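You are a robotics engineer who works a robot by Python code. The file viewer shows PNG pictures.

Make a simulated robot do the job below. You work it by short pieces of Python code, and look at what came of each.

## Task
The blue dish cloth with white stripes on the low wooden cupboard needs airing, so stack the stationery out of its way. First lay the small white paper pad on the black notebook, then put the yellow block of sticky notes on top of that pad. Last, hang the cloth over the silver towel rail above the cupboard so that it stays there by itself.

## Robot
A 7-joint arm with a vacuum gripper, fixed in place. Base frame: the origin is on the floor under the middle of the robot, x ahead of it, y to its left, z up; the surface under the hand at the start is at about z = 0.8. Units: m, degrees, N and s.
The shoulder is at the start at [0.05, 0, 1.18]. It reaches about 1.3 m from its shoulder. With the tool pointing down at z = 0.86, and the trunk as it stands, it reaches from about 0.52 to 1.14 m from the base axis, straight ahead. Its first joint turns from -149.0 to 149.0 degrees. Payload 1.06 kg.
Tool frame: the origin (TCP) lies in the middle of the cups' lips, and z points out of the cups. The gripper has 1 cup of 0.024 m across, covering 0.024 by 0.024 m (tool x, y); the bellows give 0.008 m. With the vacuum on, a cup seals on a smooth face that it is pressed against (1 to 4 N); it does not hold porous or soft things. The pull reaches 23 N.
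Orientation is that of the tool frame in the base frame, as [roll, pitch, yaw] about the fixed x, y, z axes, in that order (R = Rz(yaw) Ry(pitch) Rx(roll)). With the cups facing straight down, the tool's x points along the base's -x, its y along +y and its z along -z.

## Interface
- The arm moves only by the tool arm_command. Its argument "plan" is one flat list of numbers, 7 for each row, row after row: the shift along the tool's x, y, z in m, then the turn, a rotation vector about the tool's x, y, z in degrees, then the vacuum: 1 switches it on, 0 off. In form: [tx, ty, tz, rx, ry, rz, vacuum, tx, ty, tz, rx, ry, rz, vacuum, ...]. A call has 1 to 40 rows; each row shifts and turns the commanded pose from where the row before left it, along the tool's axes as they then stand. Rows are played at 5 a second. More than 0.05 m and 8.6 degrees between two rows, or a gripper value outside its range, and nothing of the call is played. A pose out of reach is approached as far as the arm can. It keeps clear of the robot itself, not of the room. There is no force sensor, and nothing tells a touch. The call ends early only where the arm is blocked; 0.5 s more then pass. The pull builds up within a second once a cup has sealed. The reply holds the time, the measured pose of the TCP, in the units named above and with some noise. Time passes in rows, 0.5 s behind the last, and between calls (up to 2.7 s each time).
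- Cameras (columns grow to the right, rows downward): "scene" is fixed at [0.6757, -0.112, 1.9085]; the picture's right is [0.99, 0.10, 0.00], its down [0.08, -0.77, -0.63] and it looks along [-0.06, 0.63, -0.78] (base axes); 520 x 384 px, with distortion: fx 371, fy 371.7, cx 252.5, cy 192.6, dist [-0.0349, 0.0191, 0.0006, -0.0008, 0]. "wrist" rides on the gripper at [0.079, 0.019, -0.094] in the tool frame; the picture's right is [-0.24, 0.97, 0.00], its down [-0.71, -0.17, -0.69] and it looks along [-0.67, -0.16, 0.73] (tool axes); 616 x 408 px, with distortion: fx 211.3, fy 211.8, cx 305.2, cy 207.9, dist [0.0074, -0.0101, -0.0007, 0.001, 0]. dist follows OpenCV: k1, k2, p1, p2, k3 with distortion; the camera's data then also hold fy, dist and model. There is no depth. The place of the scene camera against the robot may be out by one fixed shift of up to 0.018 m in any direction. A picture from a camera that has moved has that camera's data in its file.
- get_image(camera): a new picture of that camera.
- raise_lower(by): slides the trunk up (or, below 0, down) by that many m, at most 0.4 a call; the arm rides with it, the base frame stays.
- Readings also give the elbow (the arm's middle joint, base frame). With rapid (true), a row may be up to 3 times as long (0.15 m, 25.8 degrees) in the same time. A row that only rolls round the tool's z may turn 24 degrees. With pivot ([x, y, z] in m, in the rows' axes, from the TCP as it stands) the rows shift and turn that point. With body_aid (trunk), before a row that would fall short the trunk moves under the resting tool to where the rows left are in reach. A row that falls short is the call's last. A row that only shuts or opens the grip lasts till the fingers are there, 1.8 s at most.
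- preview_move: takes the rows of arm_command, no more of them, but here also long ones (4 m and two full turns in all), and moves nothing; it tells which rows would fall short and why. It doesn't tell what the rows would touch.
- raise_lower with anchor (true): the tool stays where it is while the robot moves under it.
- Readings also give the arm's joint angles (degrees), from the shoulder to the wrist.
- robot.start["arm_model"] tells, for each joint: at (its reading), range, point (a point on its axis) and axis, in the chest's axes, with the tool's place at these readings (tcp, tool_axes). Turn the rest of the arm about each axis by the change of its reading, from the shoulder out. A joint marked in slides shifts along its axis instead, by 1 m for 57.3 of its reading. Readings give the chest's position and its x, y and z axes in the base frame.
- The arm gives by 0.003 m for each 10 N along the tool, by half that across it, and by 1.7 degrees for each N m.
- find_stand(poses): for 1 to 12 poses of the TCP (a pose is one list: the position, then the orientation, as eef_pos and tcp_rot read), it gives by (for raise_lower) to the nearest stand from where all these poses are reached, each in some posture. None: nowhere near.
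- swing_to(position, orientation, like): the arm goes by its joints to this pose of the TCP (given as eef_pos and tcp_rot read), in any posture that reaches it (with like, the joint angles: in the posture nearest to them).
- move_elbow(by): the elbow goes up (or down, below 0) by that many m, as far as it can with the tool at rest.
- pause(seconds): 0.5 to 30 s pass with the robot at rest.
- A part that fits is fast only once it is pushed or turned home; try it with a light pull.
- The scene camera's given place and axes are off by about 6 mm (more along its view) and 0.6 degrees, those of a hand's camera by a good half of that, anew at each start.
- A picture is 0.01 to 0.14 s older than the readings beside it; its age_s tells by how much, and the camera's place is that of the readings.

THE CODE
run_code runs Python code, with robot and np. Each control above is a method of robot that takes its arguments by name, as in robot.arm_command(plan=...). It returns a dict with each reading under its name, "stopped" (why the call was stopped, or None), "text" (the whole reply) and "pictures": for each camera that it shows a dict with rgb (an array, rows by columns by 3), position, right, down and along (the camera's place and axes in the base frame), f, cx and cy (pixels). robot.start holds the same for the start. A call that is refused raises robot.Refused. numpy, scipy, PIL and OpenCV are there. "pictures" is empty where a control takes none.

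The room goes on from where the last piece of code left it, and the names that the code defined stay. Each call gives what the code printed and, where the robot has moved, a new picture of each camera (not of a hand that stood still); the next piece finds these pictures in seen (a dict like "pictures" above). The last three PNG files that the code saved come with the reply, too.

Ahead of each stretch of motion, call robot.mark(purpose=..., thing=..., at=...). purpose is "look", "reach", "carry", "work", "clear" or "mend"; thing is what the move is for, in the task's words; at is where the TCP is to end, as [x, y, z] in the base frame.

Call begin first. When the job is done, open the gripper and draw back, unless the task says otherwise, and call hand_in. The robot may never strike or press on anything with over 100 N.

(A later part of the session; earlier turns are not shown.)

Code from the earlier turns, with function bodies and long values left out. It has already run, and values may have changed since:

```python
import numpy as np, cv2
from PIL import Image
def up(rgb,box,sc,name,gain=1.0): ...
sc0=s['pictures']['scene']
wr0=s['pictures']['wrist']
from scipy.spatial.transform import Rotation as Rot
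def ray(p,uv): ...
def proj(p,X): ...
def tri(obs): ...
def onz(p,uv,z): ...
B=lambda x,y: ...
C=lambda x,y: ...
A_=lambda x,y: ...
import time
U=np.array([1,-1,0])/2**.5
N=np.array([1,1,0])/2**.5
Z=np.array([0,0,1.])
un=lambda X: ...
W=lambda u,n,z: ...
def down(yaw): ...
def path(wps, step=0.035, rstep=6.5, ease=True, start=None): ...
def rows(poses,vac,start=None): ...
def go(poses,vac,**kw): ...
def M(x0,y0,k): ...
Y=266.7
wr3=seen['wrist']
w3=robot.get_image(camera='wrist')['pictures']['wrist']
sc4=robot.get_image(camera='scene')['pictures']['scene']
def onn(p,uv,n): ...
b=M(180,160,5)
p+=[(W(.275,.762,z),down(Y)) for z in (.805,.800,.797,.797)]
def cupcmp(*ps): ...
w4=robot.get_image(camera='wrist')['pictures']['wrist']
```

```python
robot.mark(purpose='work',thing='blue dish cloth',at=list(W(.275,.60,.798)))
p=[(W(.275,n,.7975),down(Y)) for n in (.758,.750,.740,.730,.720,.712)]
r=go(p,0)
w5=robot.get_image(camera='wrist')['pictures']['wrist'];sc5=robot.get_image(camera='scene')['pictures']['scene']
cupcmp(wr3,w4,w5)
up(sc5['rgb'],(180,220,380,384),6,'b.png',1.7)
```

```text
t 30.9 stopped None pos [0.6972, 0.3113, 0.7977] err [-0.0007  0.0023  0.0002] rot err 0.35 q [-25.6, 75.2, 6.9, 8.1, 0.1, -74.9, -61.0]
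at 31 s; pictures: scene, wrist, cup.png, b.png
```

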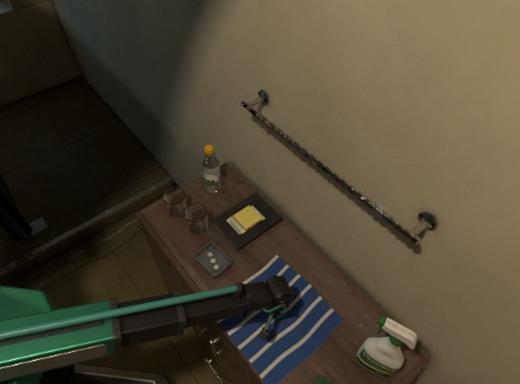

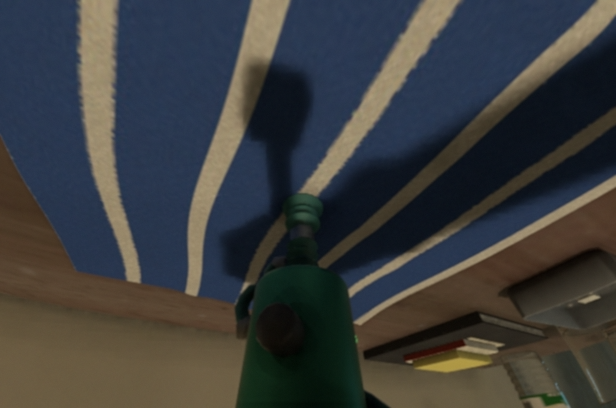

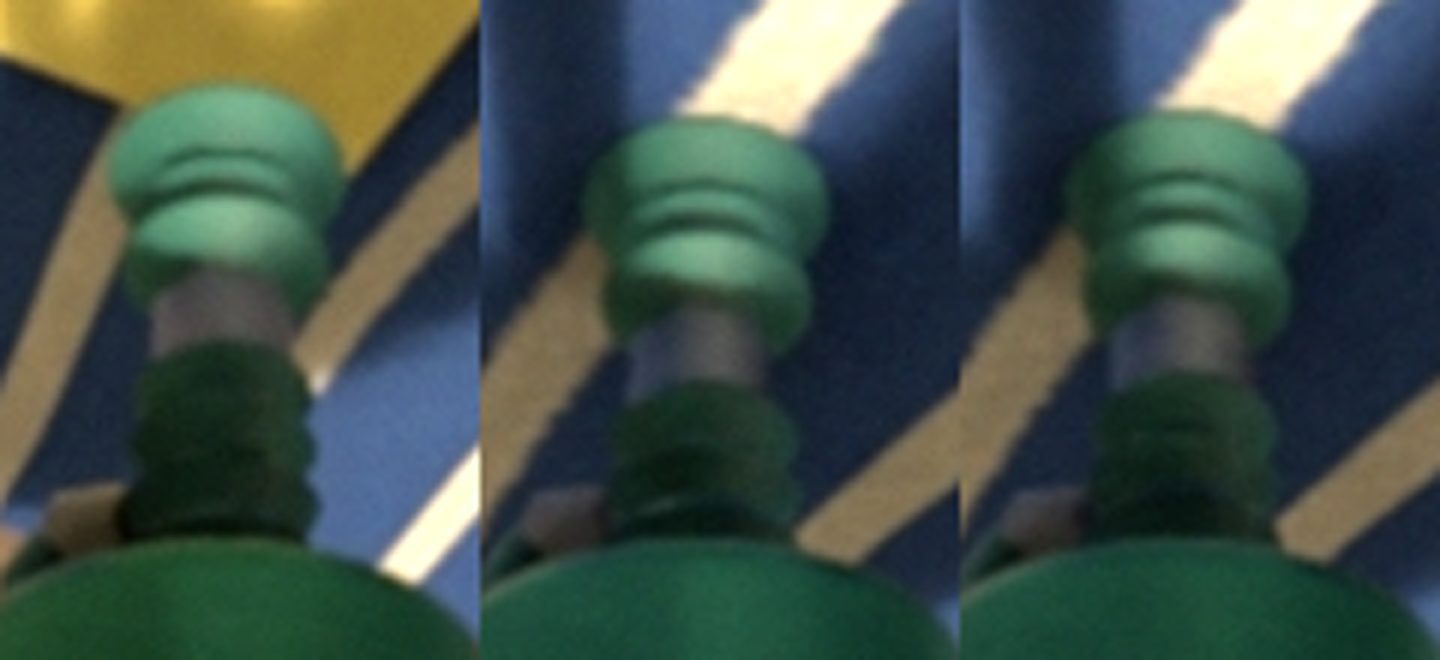

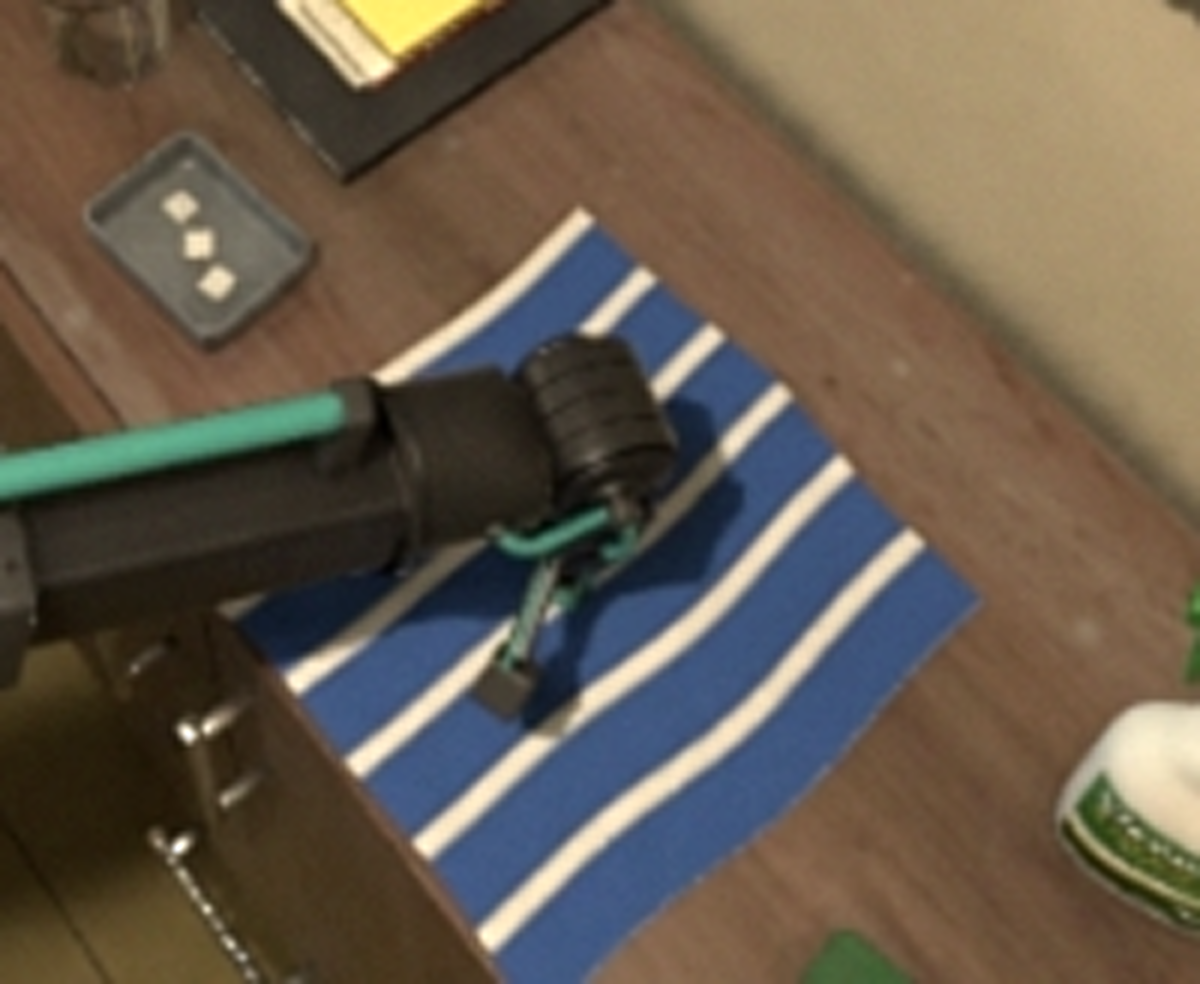

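```python
p=[(W(.275,n,.7975),down(Y)) for n in (.706,.696,.684,.672,.660,.652)]
r=go(p,0)
w5=robot.get_image(camera='wrist')['pictures']['wrist'];sc5=robot.get_image(camera='scene')['pictures']['scene']
up(sc5['rgb'],(170,240,350,384),7,'b.png',1.9)
```

```text
t 32.5 stopped None pos [0.6553, 0.2656, 0.7975] err [-0.0002 -0.001   0.    ] rot err 0.3 q [-23.7, 74.0, 5.4, 6.5, 0.2, -73.8, -62.9]
at 33 s; pictures: scene, wrist, b.png
```

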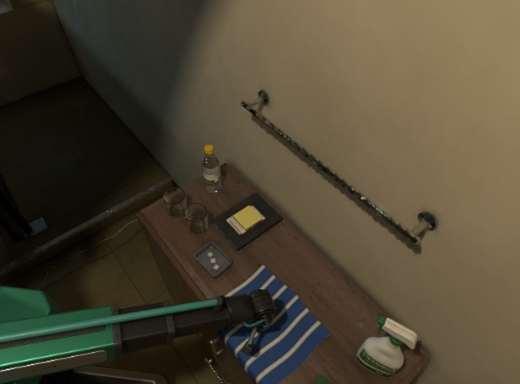

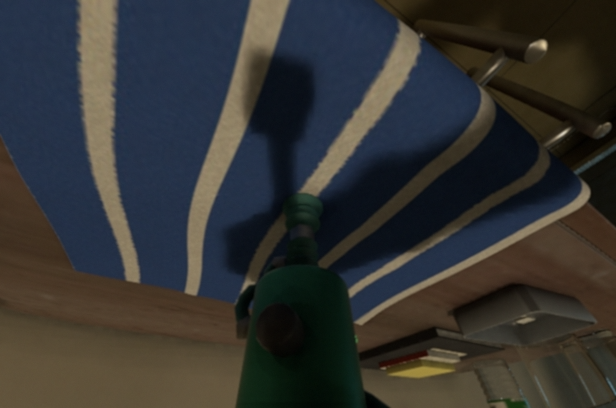

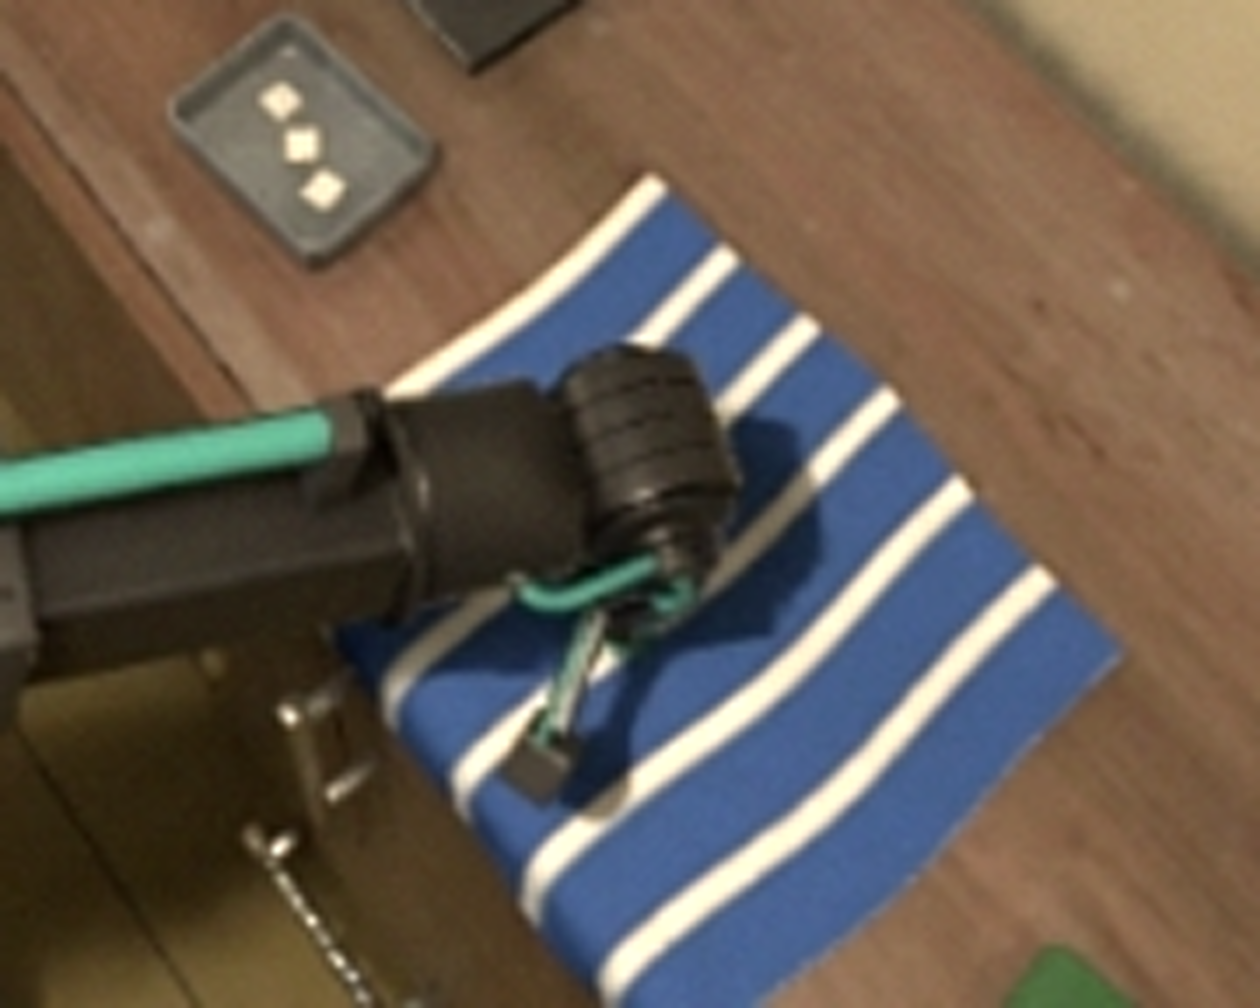

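```python
up(w5['rgb'],(340,0,616,240),5,'a.png',2.2)
imgs=[robot.get_image(camera='scene')['pictures']['scene']['rgb'].astype(float) for i in range(6)]
avg=np.mean(imgs,0)
up(avg,(200,315,290,384),14,'b.png',2.2)
print(un(w5['position']))
```

```text
[0.3138 0.5814 0.8915]
at 33 s; pictures: a.png, b.png
```

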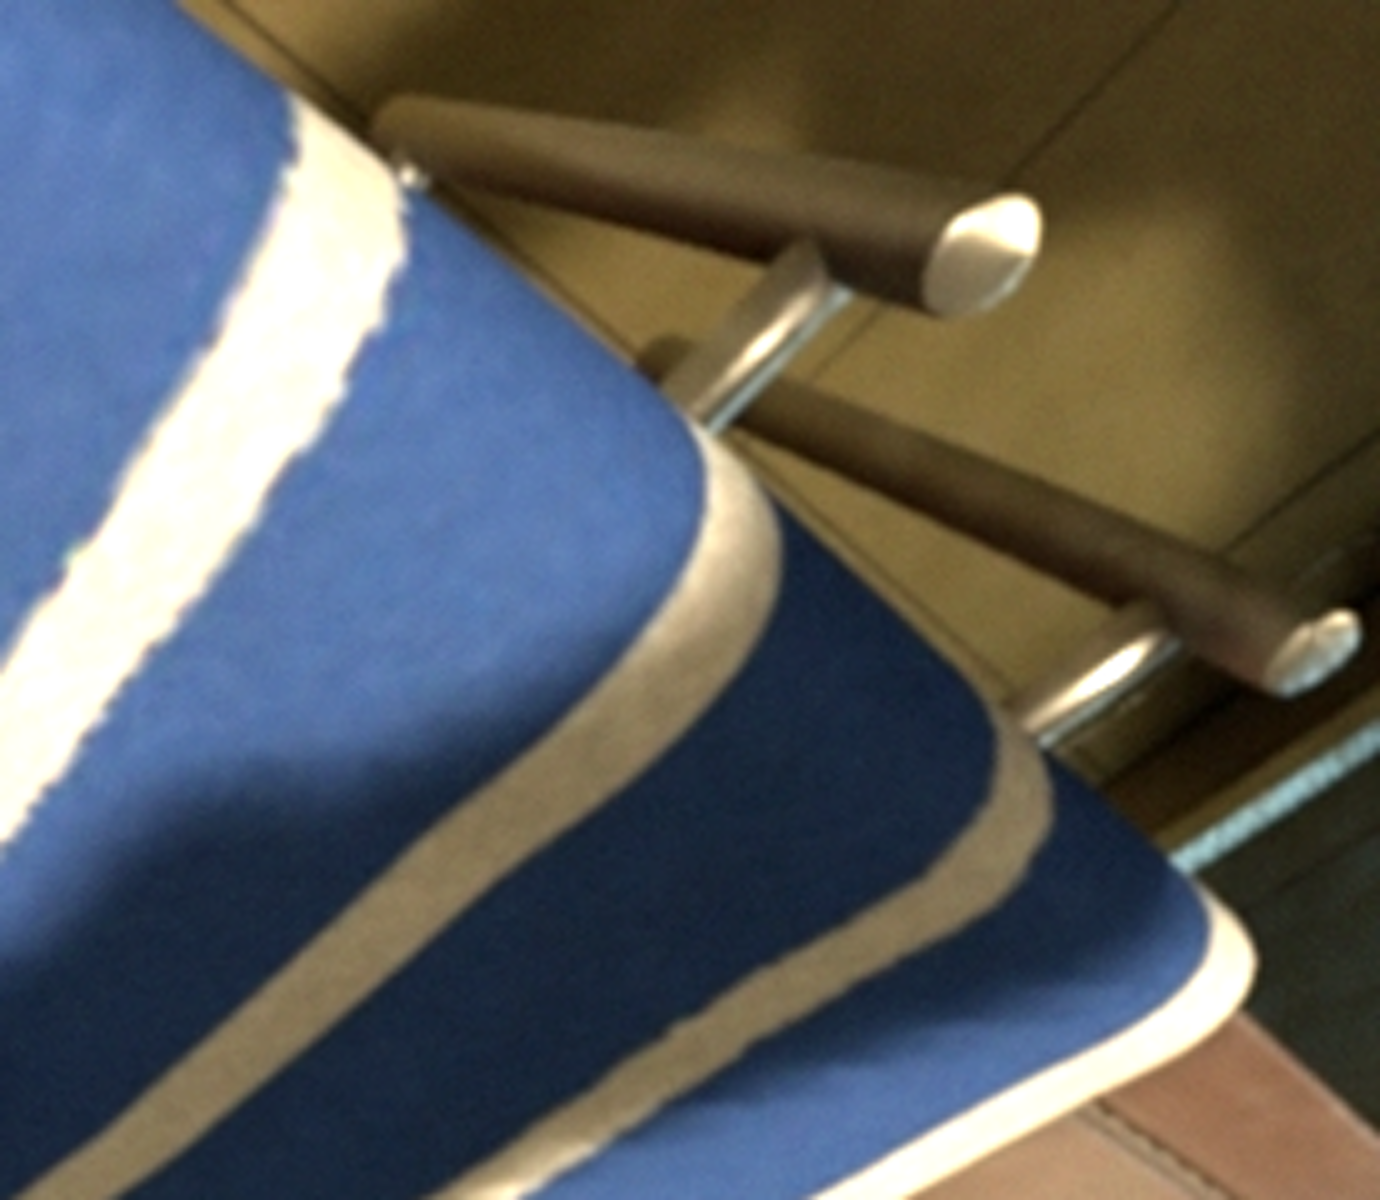

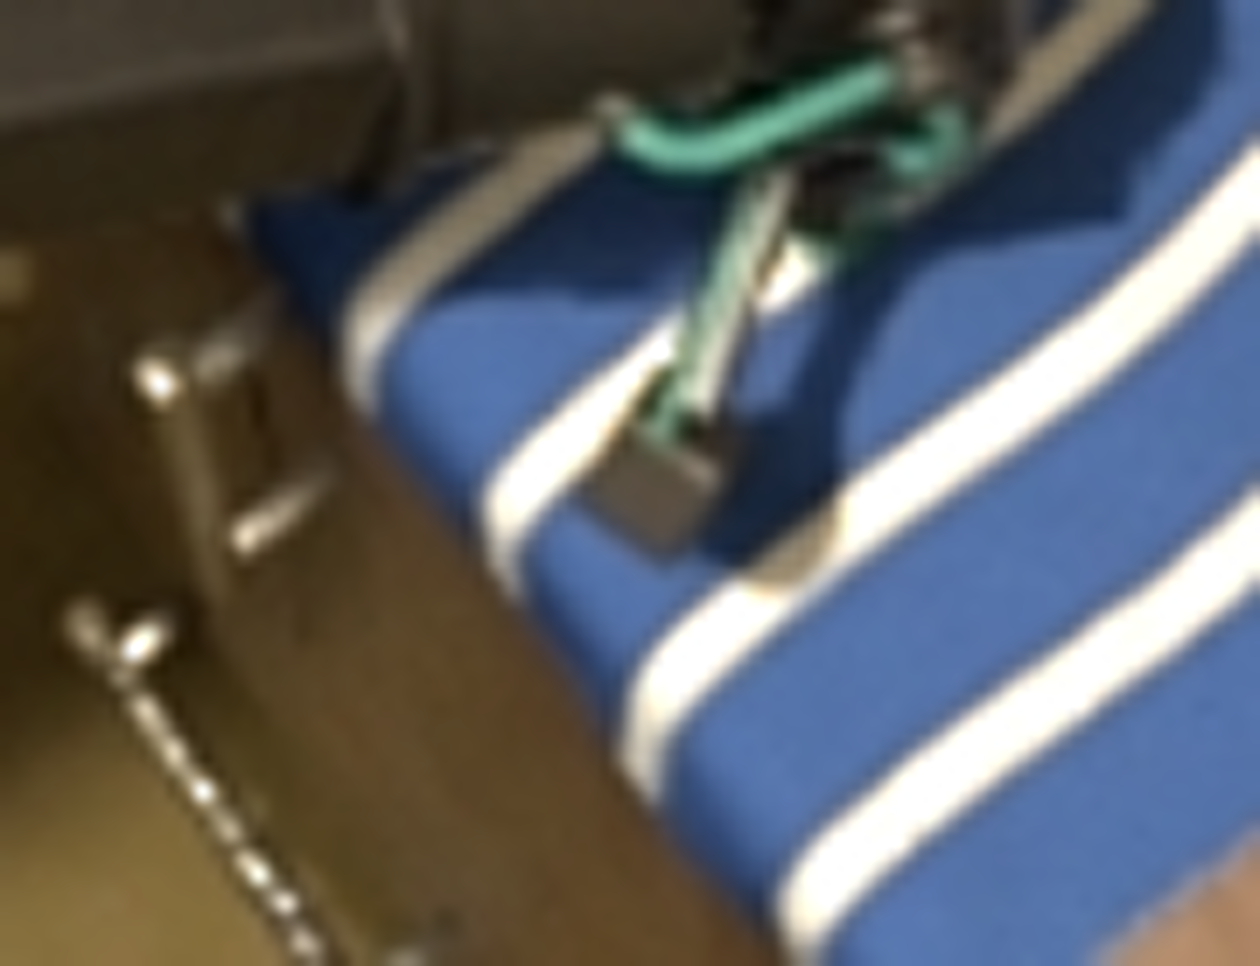

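```python
a=M(340,0,5);b=M(200,315,14)
X,e=tri([(w5,a(985,255)),(sc5,b(156,379)),(wr0,C(88,351))]);print('handle R top',un(X),e)
X,e=tri([(w5,a(1315,652)),(sc0,A_(586,953)),(wr0,C(95,236))]);print('handle L top',un(X),e)
def onu(p,uv,u):
    o,d=ray(p,uv);return o+d*(u-o@U)/(d@U)
print('post',un(onu(w5,a(820,275),.199)),un(onu(w5,a(690,410),.199)),'bottom',un(onu(w5,a(400,125),.199)))
for z in (.8,.797): print('door edge',un(onz(w5,a(1245,1012),z)),un(onz(w5,a(1378,1147),z)),'gap',un(onz(w5,a(1090,1105),z)))
for uv in [(180,0),(420,195),(680,405),(980,695),(1190,870)]:
    print([un(onz(w5,a(*uv),z)) for z in (.785,.76)])
for uv,u in [((362,415),.181),((512,600),.228),((650,805),.275)]:
    print('hem',un(onu(sc5,b(*uv),u)),[un(onn(sc5,b(*uv),n)) for n in (.55,.56)])
bb=M(180,160,5)
for uv in [(247,765),(307,826),(360,892),(417,960),(472,1035)]: print('stripe ends before',un(onz(sc4,bb(*uv),.801)))
```

```text
handle R top [0.1962 0.5304 0.7479] [0.0063, 0.005, 0.0017]
handle L top [0.1059 0.5323 0.7519] [0.005, 0.0024, 0.0032]
post [0.199  0.5436 0.7359] [0.199  0.5603 0.7356] bottom [0.199  0.5363 0.5898]
door edge [0.128  0.5756 0.8   ] [0.0775 0.5766 0.8   ] gap [0.1264 0.5927 0.8   ]
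door edge [0.1219 0.5754 0.797 ] [0.0698 0.5765 0.797 ] gap [0.1203 0.5931 0.797 ]
[array([0.2927, 0.568 , 0.785 ]), array([0.2877, 0.5649, 0.76  ])]
[array([0.2686, 0.5677, 0.785 ]), array([0.2579, 0.5645, 0.76  ])]
[array([0.2365, 0.5672, 0.785 ]), array([0.2184, 0.5638, 0.76  ])]
[array([0.1825, 0.5687, 0.785 ]), array([0.1517, 0.5658, 0.76  ])]
[array([0.134 , 0.5678, 0.785 ]), array([0.0918, 0.5646, 0.76  ])]
hem [0.181  0.5817 0.5604] [array([0.2461, 0.55  , 0.7938]), array([0.2255, 0.56  , 0.7201])]
hem [0.228  0.591  0.5089] [array([0.2981, 0.55  , 0.807 ]), array([0.281 , 0.56  , 0.7343])]
hem [0.275  0.5975 0.4377] [array([0.3424, 0.55  , 0.7891]), array([0.3282, 0.56  , 0.7152])]
stripe ends before [0.1796 0.6135 0.801 ]
stripe ends before [0.2322 0.6189 0.801 ]
stripe ends before [0.2824 0.619  0.801 ]
stripe ends before [0.3328 0.6202 0.801 ]
stripe ends before [0.3832 0.618  0.801 ]
at 33 s; pictures: none, as the robot has not moved
```

```python
for uv in [(146,717),(213,733),(219,800),(151,792)]: print('sponge top',un(onz(wr0,C(*uv),.83)))
print(un(tri([(wr0,C(213,733)),(sc0,A_(965,1125))])[0]))
up(wr0['rgb'],(145,165,195,215),16,'a.png',1.6)
import shutil,os,importlib.util
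print(shutil.which('gcc'),shutil.which('cc'),os.cpu_count(),[ (m,importlib.util.find_spec(m) is not None) for m in ('numba','matplotlib')])
```

```text
sponge top [0.4809 0.6383 0.83  ]
sponge top [0.4673 0.6973 0.83  ]
sponge top [0.5585 0.7163 0.83  ]
sponge top [0.5842 0.6532 0.83  ]
[0.4817 0.6972 0.8185]
None None 2 [('numba', False), ('matplotlib', False)]
at 33 s; pictures: a.png
```

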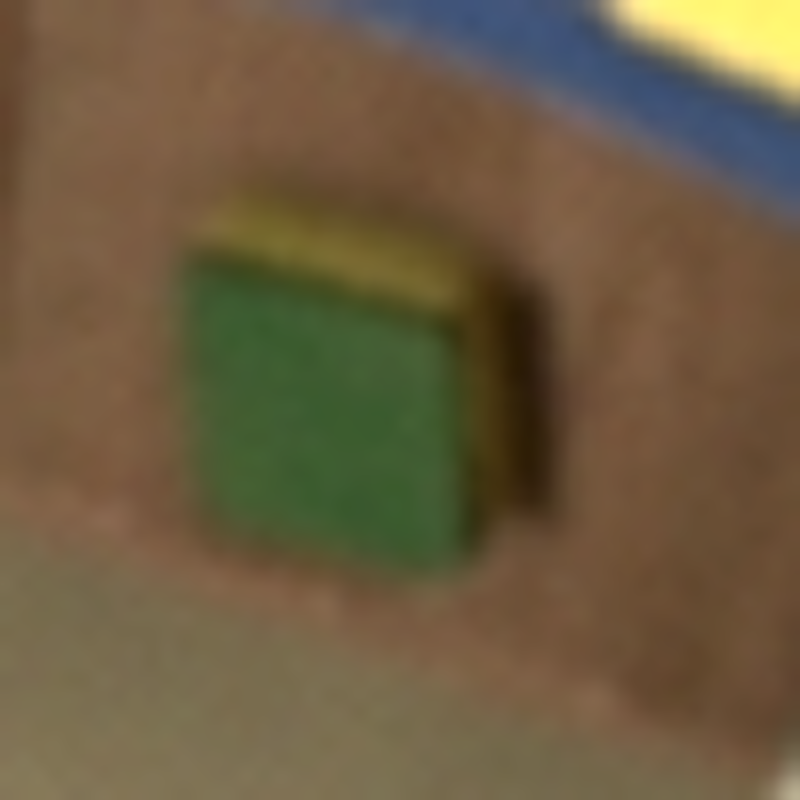

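```python
src='''
import numpy as np
from scipy.spatial.transform import Rotation as Rot, Slerp
from PIL import Image, ImageDraw
import scipy.sparse as sp
def nrm(v): return np.sqrt(np.einsum('ij,ij->i',v,v))+1e-12
def box(P,lo,hi):
    c=(np.array(lo)+hi)/2;h=(np.array(hi)-lo)/2
    d=P-c;q=np.abs(d)-h;qp=np.maximum(q,0);o=nrm(qp);m=q.max(1)
    n=qp/o[:,None];ins=m<0
    if ins.any(): n[ins]=np.eye(3)[q[ins].argmax(1)]
    return np.where(ins,m,o),n*np.sign(d)
def cap(P,a,b,r):
    a=np.array(a);ab=np.array(b)-a;t=np.clip((P-a)@ab/(ab@ab+1e-12),0,1);d=P-a-t[:,None]*ab;l=nrm(d);return l-r,d/l[:,None]
def cyl(P,z0,z1,r):
    rr=np.hypot(P[:,0],P[:,1])+1e-12;dz=P[:,2]-(z0+z1)/2;a=rr-r;b=np.abs(dz)-(z1-z0)/2
    ap=np.maximum(a,0);bp=np.maximum(b,0);o=np.hypot(ap,bp)+1e-12;ins=(a<0)&(b<0)
    wa=np.where(ins,a>b,ap/o);wb=np.where(ins,a<=b,bp/o)
    return np.where(ins,np.maximum(a,b),o),np.c_[wa*P[:,0]/rr,wa*P[:,1]/rr,wb*np.sign(dz)]
NF=.5755
ST=[(box,([-.33,NF,0],[.645,.985,.8])),(box,([-1,1.0,0],[1,1.2,2])),(cap,([.197,.538,.595],[.197,.538,.744],.006)),(cap,([.197,.538,.733],[.197,NF,.733],.004)),(cap,([.197,.538,.605],[.197,NF,.605],.004)),(cap,([.107,.538,.595],[.107,.538,.744],.006)),(cap,([-.145,.935,1.236],[.459,.935,1.236],.008)),(box,([.475,.64,.8],[.57,.71,.83]))]
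TL=[(cyl,(-.018,0,.012)),(cyl,(-.055,-.018,.008)),(cyl,(-.095,-.052,.02)),(box,([-.042,-.012,-.092],[-.015,.012,-.058])),(cyl,(-.16,-.095,.032)),(cap,([0,0,-.193],[0,0,-.194],.042)),(cap,([.085,.02,-.10],[.086,.02,-.101],.016)),(cap,([.03,.007,-.125],[.085,.02,-.105],.005))]
def aabb(f,a):
    if f is box: return np.array(a[0]),np.array(a[1])
    if f is cap: return np.minimum(a[0],a[1])-a[2],np.maximum(a[0],a[1])+a[2]
    return np.array([-a[2],-a[2],a[0]]),np.array([a[2],a[2],a[1]])
SB=[aabb(*x) for x in ST];TB=[aabb(*x) for x in TL]
class Cloth:
    def __init__(s,n=11,lb=.012,mu=.5,mut=.6,muc=1.0,c=(.275,.774),rad=.0015,seed=0,damp=3.):
        s.n=n;s.mu=mu;s.mut=mut;s.muc=muc;s.rad=rad;s.damp=damp
        g=np.linspace(-.15,.15,n);h=g[1]-g[0];I,J=np.meshgrid(range(n),range(n),indexing='ij')
        s.uv=np.c_[g[I.ravel()],g[J.ravel()]]
        s.x=np.c_[s.uv+c,np.full(n*n,.8+rad)]+np.random.default_rng(seed).normal(0,1e-5,(n*n,3));s.v=s.x*0
        id=lambda i,j:i*n+j
        T=[]
        for i in range(n-1):
            for j in range(n-1):
                if seed%2: T+=[(id(i,j),id(i+1,j),id(i+1,j+1)),(id(i,j),id(i+1,j+1),id(i,j+1))]
                else: T+=[(id(i,j),id(i+1,j),id(i,j+1)),(id(i+1,j),id(i+1,j+1),id(i,j+1))]
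        s.T=np.array(T);ed={}
        for t in T:
            for k in range(3): ed.setdefault(tuple(sorted((t[k],t[(k+1)%3]))),[]).append(t[(k+2)%3])
        cols=[]
        for e in ed:
            for c_,u in cols:
                if e[0] not in u and e[1] not in u: c_.append(e);u.update(e);break
            else: cols.append(([e],set(e)))
        s.cols=[(np.array(c_)[:,0],np.array(c_)[:,1],np.linalg.norm(s.uv[np.array(c_)[:,0]]-s.uv[np.array(c_)[:,1]],axis=1)) for c_,u in cols]
        K=np.zeros((n*n,n*n));X=s.uv
        def cot(a,b): return a@b/abs(a[0]*b[1]-a[1]*b[0])
        for (a,b),o in ed.items():
            if len(o)==2:
                c_,d=o;e0=X[b]-X[a];c01=cot(e0,X[c_]-X[a]);c02=cot(e0,X[d]-X[a]);c03=cot(-e0,X[c_]-X[b]);c04=cot(-e0,X[d]-X[b])
                k=np.array([c03+c04,c01+c02,-c01-c03,-c02-c04]);ix=[a,b,c_,d];K[np.ix_(ix,ix)]+=np.outer(k,k)/(h*h)
        s.K=K*9.81*lb**3/(h*h)
        m=int(np.ceil(h/.007));s.Bc=np.array([(a/m,b/m,1-(a+b)/m) for a in range(m+1) for b in range(m+1-a)])
        s.pin=id(n//2,n//2);s.p=None;s.h=h
    def contact(s,x,x0,f,a,bb,mu,R=None,p=None,R0=None,p0=None):
        xl=x if R is None else (x-p)@R
        if (xl.min(0)>bb[1]+s.rad).any() or (xl.max(0)<bb[0]-s.rad).any(): return
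        xt=xl[s.T];ok=np.nonzero((xt.min(1)<bb[1]+s.rad).all(1)&(xt.max(1)>bb[0]-s.rad).all(1))[0]
        if not len(ok): return
        Pn=(s.Bc@xt[ok]).reshape(-1,3);d,nn=f(Pn,*a);d=d.reshape(len(ok),-1);k=d.argmin(1);ar=np.arange(len(ok));dd=s.rad-d[ar,k];hit=dd>0
        if not hit.any(): return
        ii=(ar*d.shape[1]+k)[hit];nn=nn[ii];Pn=Pn[ii];dd=np.minimum(dd[hit],.001);T=s.T[ok[hit]];w=s.Bc[k[hit]]
        P0=np.einsum('ij,ijk->ik',w,x0[T])
        if R is not None: P0=(P0-p0)@R0
        dv=Pn-P0;dv-=np.einsum('ij,ij->i',dv,nn)[:,None]*nn;l=nrm(dv)
        cor=nn*dd[:,None]-dv*np.minimum(1,mu*dd/l)[:,None]
        if R is not None: cor=cor@R.T
        sw=np.bincount(T.ravel(),w.ravel(),len(x));den=(w*sw[T]).sum(1)
        cc=(w/den[:,None])[:,:,None]*cor[:,None,:]
        for j in range(3): x[:,j]+=np.bincount(T.ravel(),cc[:,:,j].ravel(),len(x))
    def step(s,p,R,pin,dt=.001):
        if s.p is None: s.p,s.R=p,R
        x0=s.x;acc=-s.K@(x0+.004*s.v);acc[:,2]-=9.81
        s.v=(s.v+dt*acc)*(1-s.damp*dt);x=x0+dt*s.v
        if pin: x[s.pin]=p+R[:,2]*s.rad
        for a,b,L in s.cols:
            d=x[b]-x[a];l=nrm(d);c=d*(.5*(l-L)/l)[:,None];x[a]+=c;x[b]-=c
        for (f,a),bb in zip(ST,SB): s.contact(x,x0,f,a,bb,s.mu)
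        for i,((f,a),bb) in enumerate(zip(TL,TB)): s.contact(x,x0,f,a,bb,s.muc if i==0 else s.mut,R,p,s.R,s.p)
        if pin: x[s.pin]=p+R[:,2]*s.rad
        s.v=(x-x0)/dt;s.x=x;s.p,s.R=p,R
    def move(s,p,R,T,pin,dt=.001):
        p=np.array(p,float)
        if s.p is None: s.p,s.R=p,R.as_matrix()
        n=max(int(T/dt),1);t=np.arange(1,n+1)/n;t=t*t*(3-2*t) if T>.45 else t
        Rs=Slerp([0,1],Rot.concatenate([Rot.from_matrix(s.R),R]))(t).as_matrix();p0=s.p
        for i in range(n): s.step(p0+(p-p0)*t[i],Rs[i],pin,dt)
    def draw(s,views=((0,0),(90,0),(-35,30)),S=330,span=.5,c=None):
        c=s.x.mean(0) if c is None else np.array(c);out=[]
        for az,el in views:
            a,e=np.radians([az,el]);f=np.array([-np.sin(a)*np.cos(e),np.cos(a)*np.cos(e),-np.sin(e)]);r=np.array([np.cos(a),np.sin(a),0]);up=np.cross(r,f)
            pr=lambda P:np.c_[S/2+(P-c)@r*S/span,S/2-(P-c)@up*S/span]
            im=Image.new('RGB',(S,S),'white');D=ImageDraw.Draw(im);L=[]
            for A,B in [([-.33,NF,.8],[.645,NF,.8]),([.3,NF,.8],[.3,1,.8]),([.3,NF,.8],[.3,NF,0]),([.3,1,.8],[.3,1,2]),([.475,.64,.8],[.475,.71,.8])]: D.line([tuple(q) for q in pr(np.array([A,B]))],fill=(150,90,40),width=2)
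            for t in s.T:
                P=s.x[t];nn=np.cross(P[1]-P[0],P[2]-P[0]);nn/=np.linalg.norm(nn);k=.55+.45*abs(nn@(f*.8-up*.6))
                col=np.array([90,130,255]) if s.uv[t,1].mean()<0 else np.array([255,150,70])
                L.append((P.mean(0)@f,0,P,tuple((col*k).astype(int))))
            def ball(P,rr,col): L.append((P@f,1,P,(rr,col)))
            for fn,ar in ST:
                if fn is cap:
                    for t in np.linspace(0,1,int(np.linalg.norm(np.subtract(ar[0],ar[1]))/.005)+2): ball(np.array(ar[0])*(1-t)+np.array(ar[1])*t,ar[2],(120,120,120))
            for fn,ar in TL:
                if fn is cyl:
                    for z in np.linspace(ar[0],ar[1]-ar[2]*.7,6): ball(s.p+s.R@[0,0,z],ar[2],(0,140,70))
                if fn is cap:
                    for t in np.linspace(0,1,10): ball(s.p+s.R@(np.array(ar[0])*(1-t)+np.array(ar[1])*t),ar[2],(40,40,40))
            for d,k,P,col in sorted(L,key=lambda z:-z[0]):
                if k==0: D.polygon([tuple(q) for q in pr(P)],fill=col,outline=tuple(int(z*.8) for z in col))
                else:
                    q=pr(P[None])[0];rr=col[0]*S/span;D.ellipse([q[0]-rr,q[1]-rr,q[0]+rr,q[1]+rr],fill=col[1])
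            out.append(np.array(im))
        return np.vstack(out)
'''
open('mycloth.py','w').write(src)
import importlib,sys,copy
sys.path.insert(0,'.')
import mycloth; importlib.reload(mycloth)
from mycloth import Cloth,NF
Q=Rot.from_matrix(np.array([U,N,Z]))   # base -> (u,n,z)
R0=Q*down(Y)
Ru=lambda a:Rot.from_rotvec([np.radians(a),0,0])
t0=time.time()
c=Cloth();c.move([.275,.774,.803],R0,.1,True);c.move([.275,.664,.803],R0,1.5,True);c.move([.275,.664,.803],R0,.5,True)
print(time.time()-t0);print(c.x[5*11:5*11+6].round(3))
Image.fromarray(c.draw()).save('a.png')
```

```text
3.344525098800659
[[0.275 0.573 0.76 ]
 [0.275 0.573 0.79 ]
 [0.275 0.58  0.819]
 [0.275 0.604 0.801]
 [0.275 0.634 0.801]
 [0.275 0.664 0.802]]
at 33 s; pictures: a.png
```

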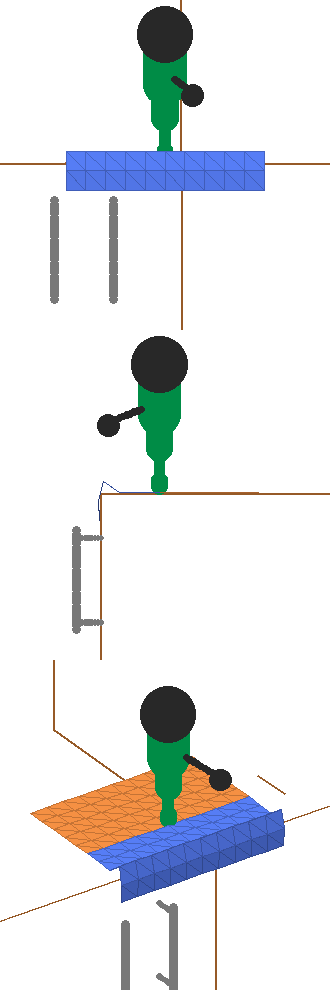

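```python
def fold_seq(c,frames=None,u1=.31,u2=.40,zend=.60):
    snap=lambda:frames.append(c.draw()) if frames is not None else None
    c.move([.275,.774,.803],R0,.05,True);c.move([.275,.664,.803],R0,1.5,True)
    c.move([u1,.655,.803],R0,.6,True)
    c.move([u1,NF,.803],R0,1.2,True);snap()
    for a in range(10,91,10):
        R=Ru(a)*R0;c.move(np.array([u1,NF,.8])-R.apply([0,0,.003]),R,.2,True)
    R=Ru(90)*R0;snap()
    c.move([u1,NF-.003,.72],R,1.2,True);snap()
    c.move([(u1+u2)/2,NF-.003,.66],R,1.0,True);snap()
    c.move([u2,NF-.003,zend],R,1.0,True);c.move([u2,NF-.003,zend],R,.5,True);snap()
    return c
t0=time.time()
fr=[];c=fold_seq(Cloth(n=13,lb=.016),fr);print(time.time()-t0)
Image.fromarray(np.hstack(fr)).save('a.png')
fr=[];c2=fold_seq(Cloth(n=11,lb=.02,seed=1,mu=.4),fr);print(time.time()-t0)
Image.fromarray(np.hstack(fr)).save('b.png')
```

```text
20.00128960609436
35.95384120941162
at 33 s; pictures: a.png, b.png
```

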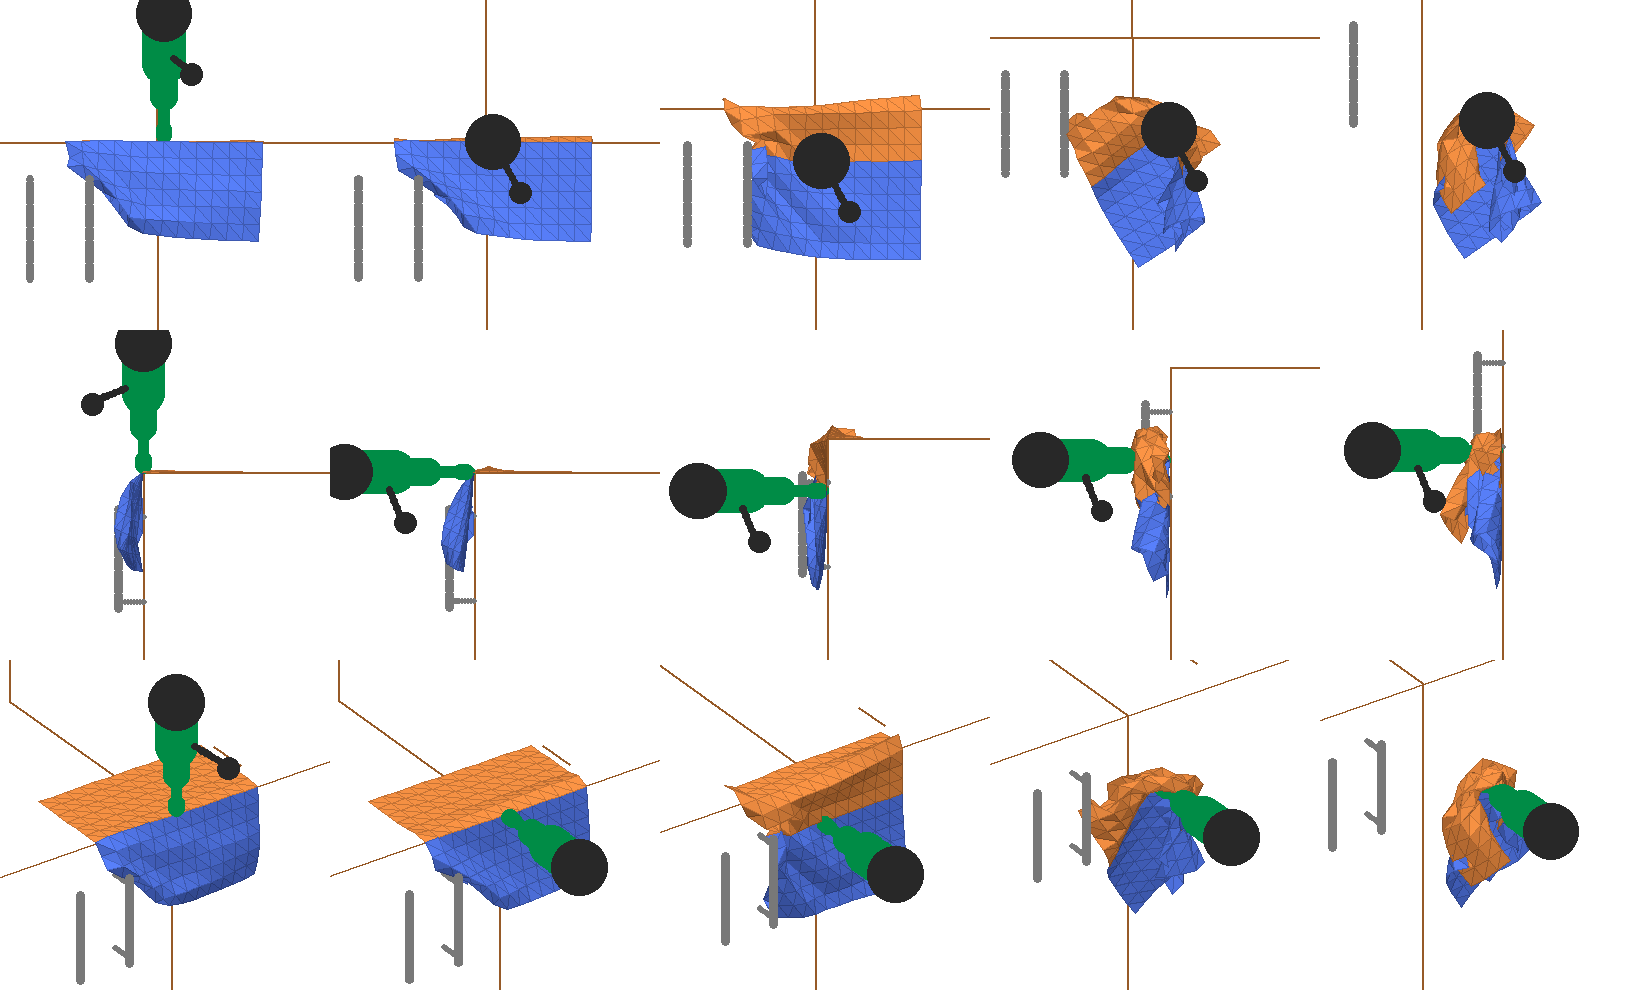

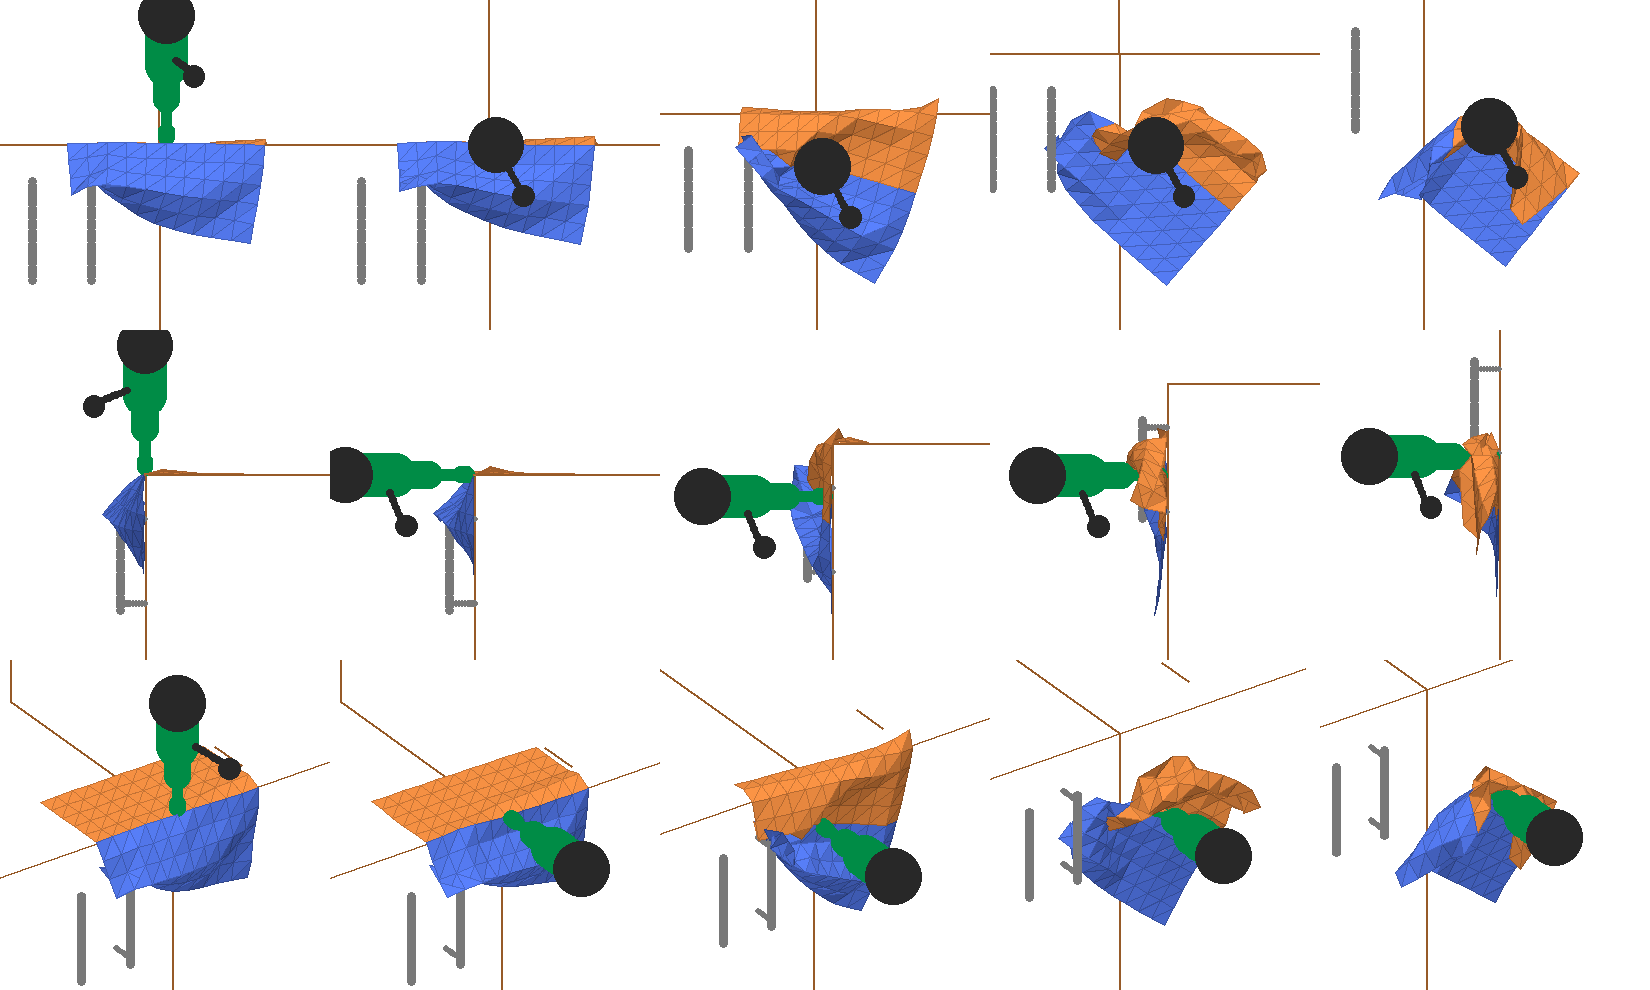

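```python
def rimpos(u,z,e,gap=.003):
    # TCP for a tool pitched up by e whose lower rim touches the door at (u,z)
    e_=np.radians(e);return np.array([u,NF-gap-.012*abs(np.sin(e_)),z+.012*np.sign(e)*np.cos(e_)])
def leave(c,fr,u=.40,z=.60,emax=70):
    snap=lambda:fr.append(c.draw())
    for e in range(10,emax+1,10):
        c.move(rimpos(u,z-.012,e),Ru(90+e)*R0,.25,e<35)
        if e==40: snap()
    snap();R=Ru(90+emax)*R0
    c.move([u,.47,z+.05],R,1.0,False);snap()
    c.move([u-.1,.47,1.0],R,2.0,False);snap()
    c.move([.25,.85,1.5],R,2.5,False);snap()
cs=[copy.deepcopy(c),copy.deepcopy(c2)]
for k,nm in zip(cs,'ab'):
    fr=[];leave(k,fr);Image.fromarray(np.hstack(fr)).save(nm+'.png')
```

```text
at 33 s; pictures: a.png, b.png
```

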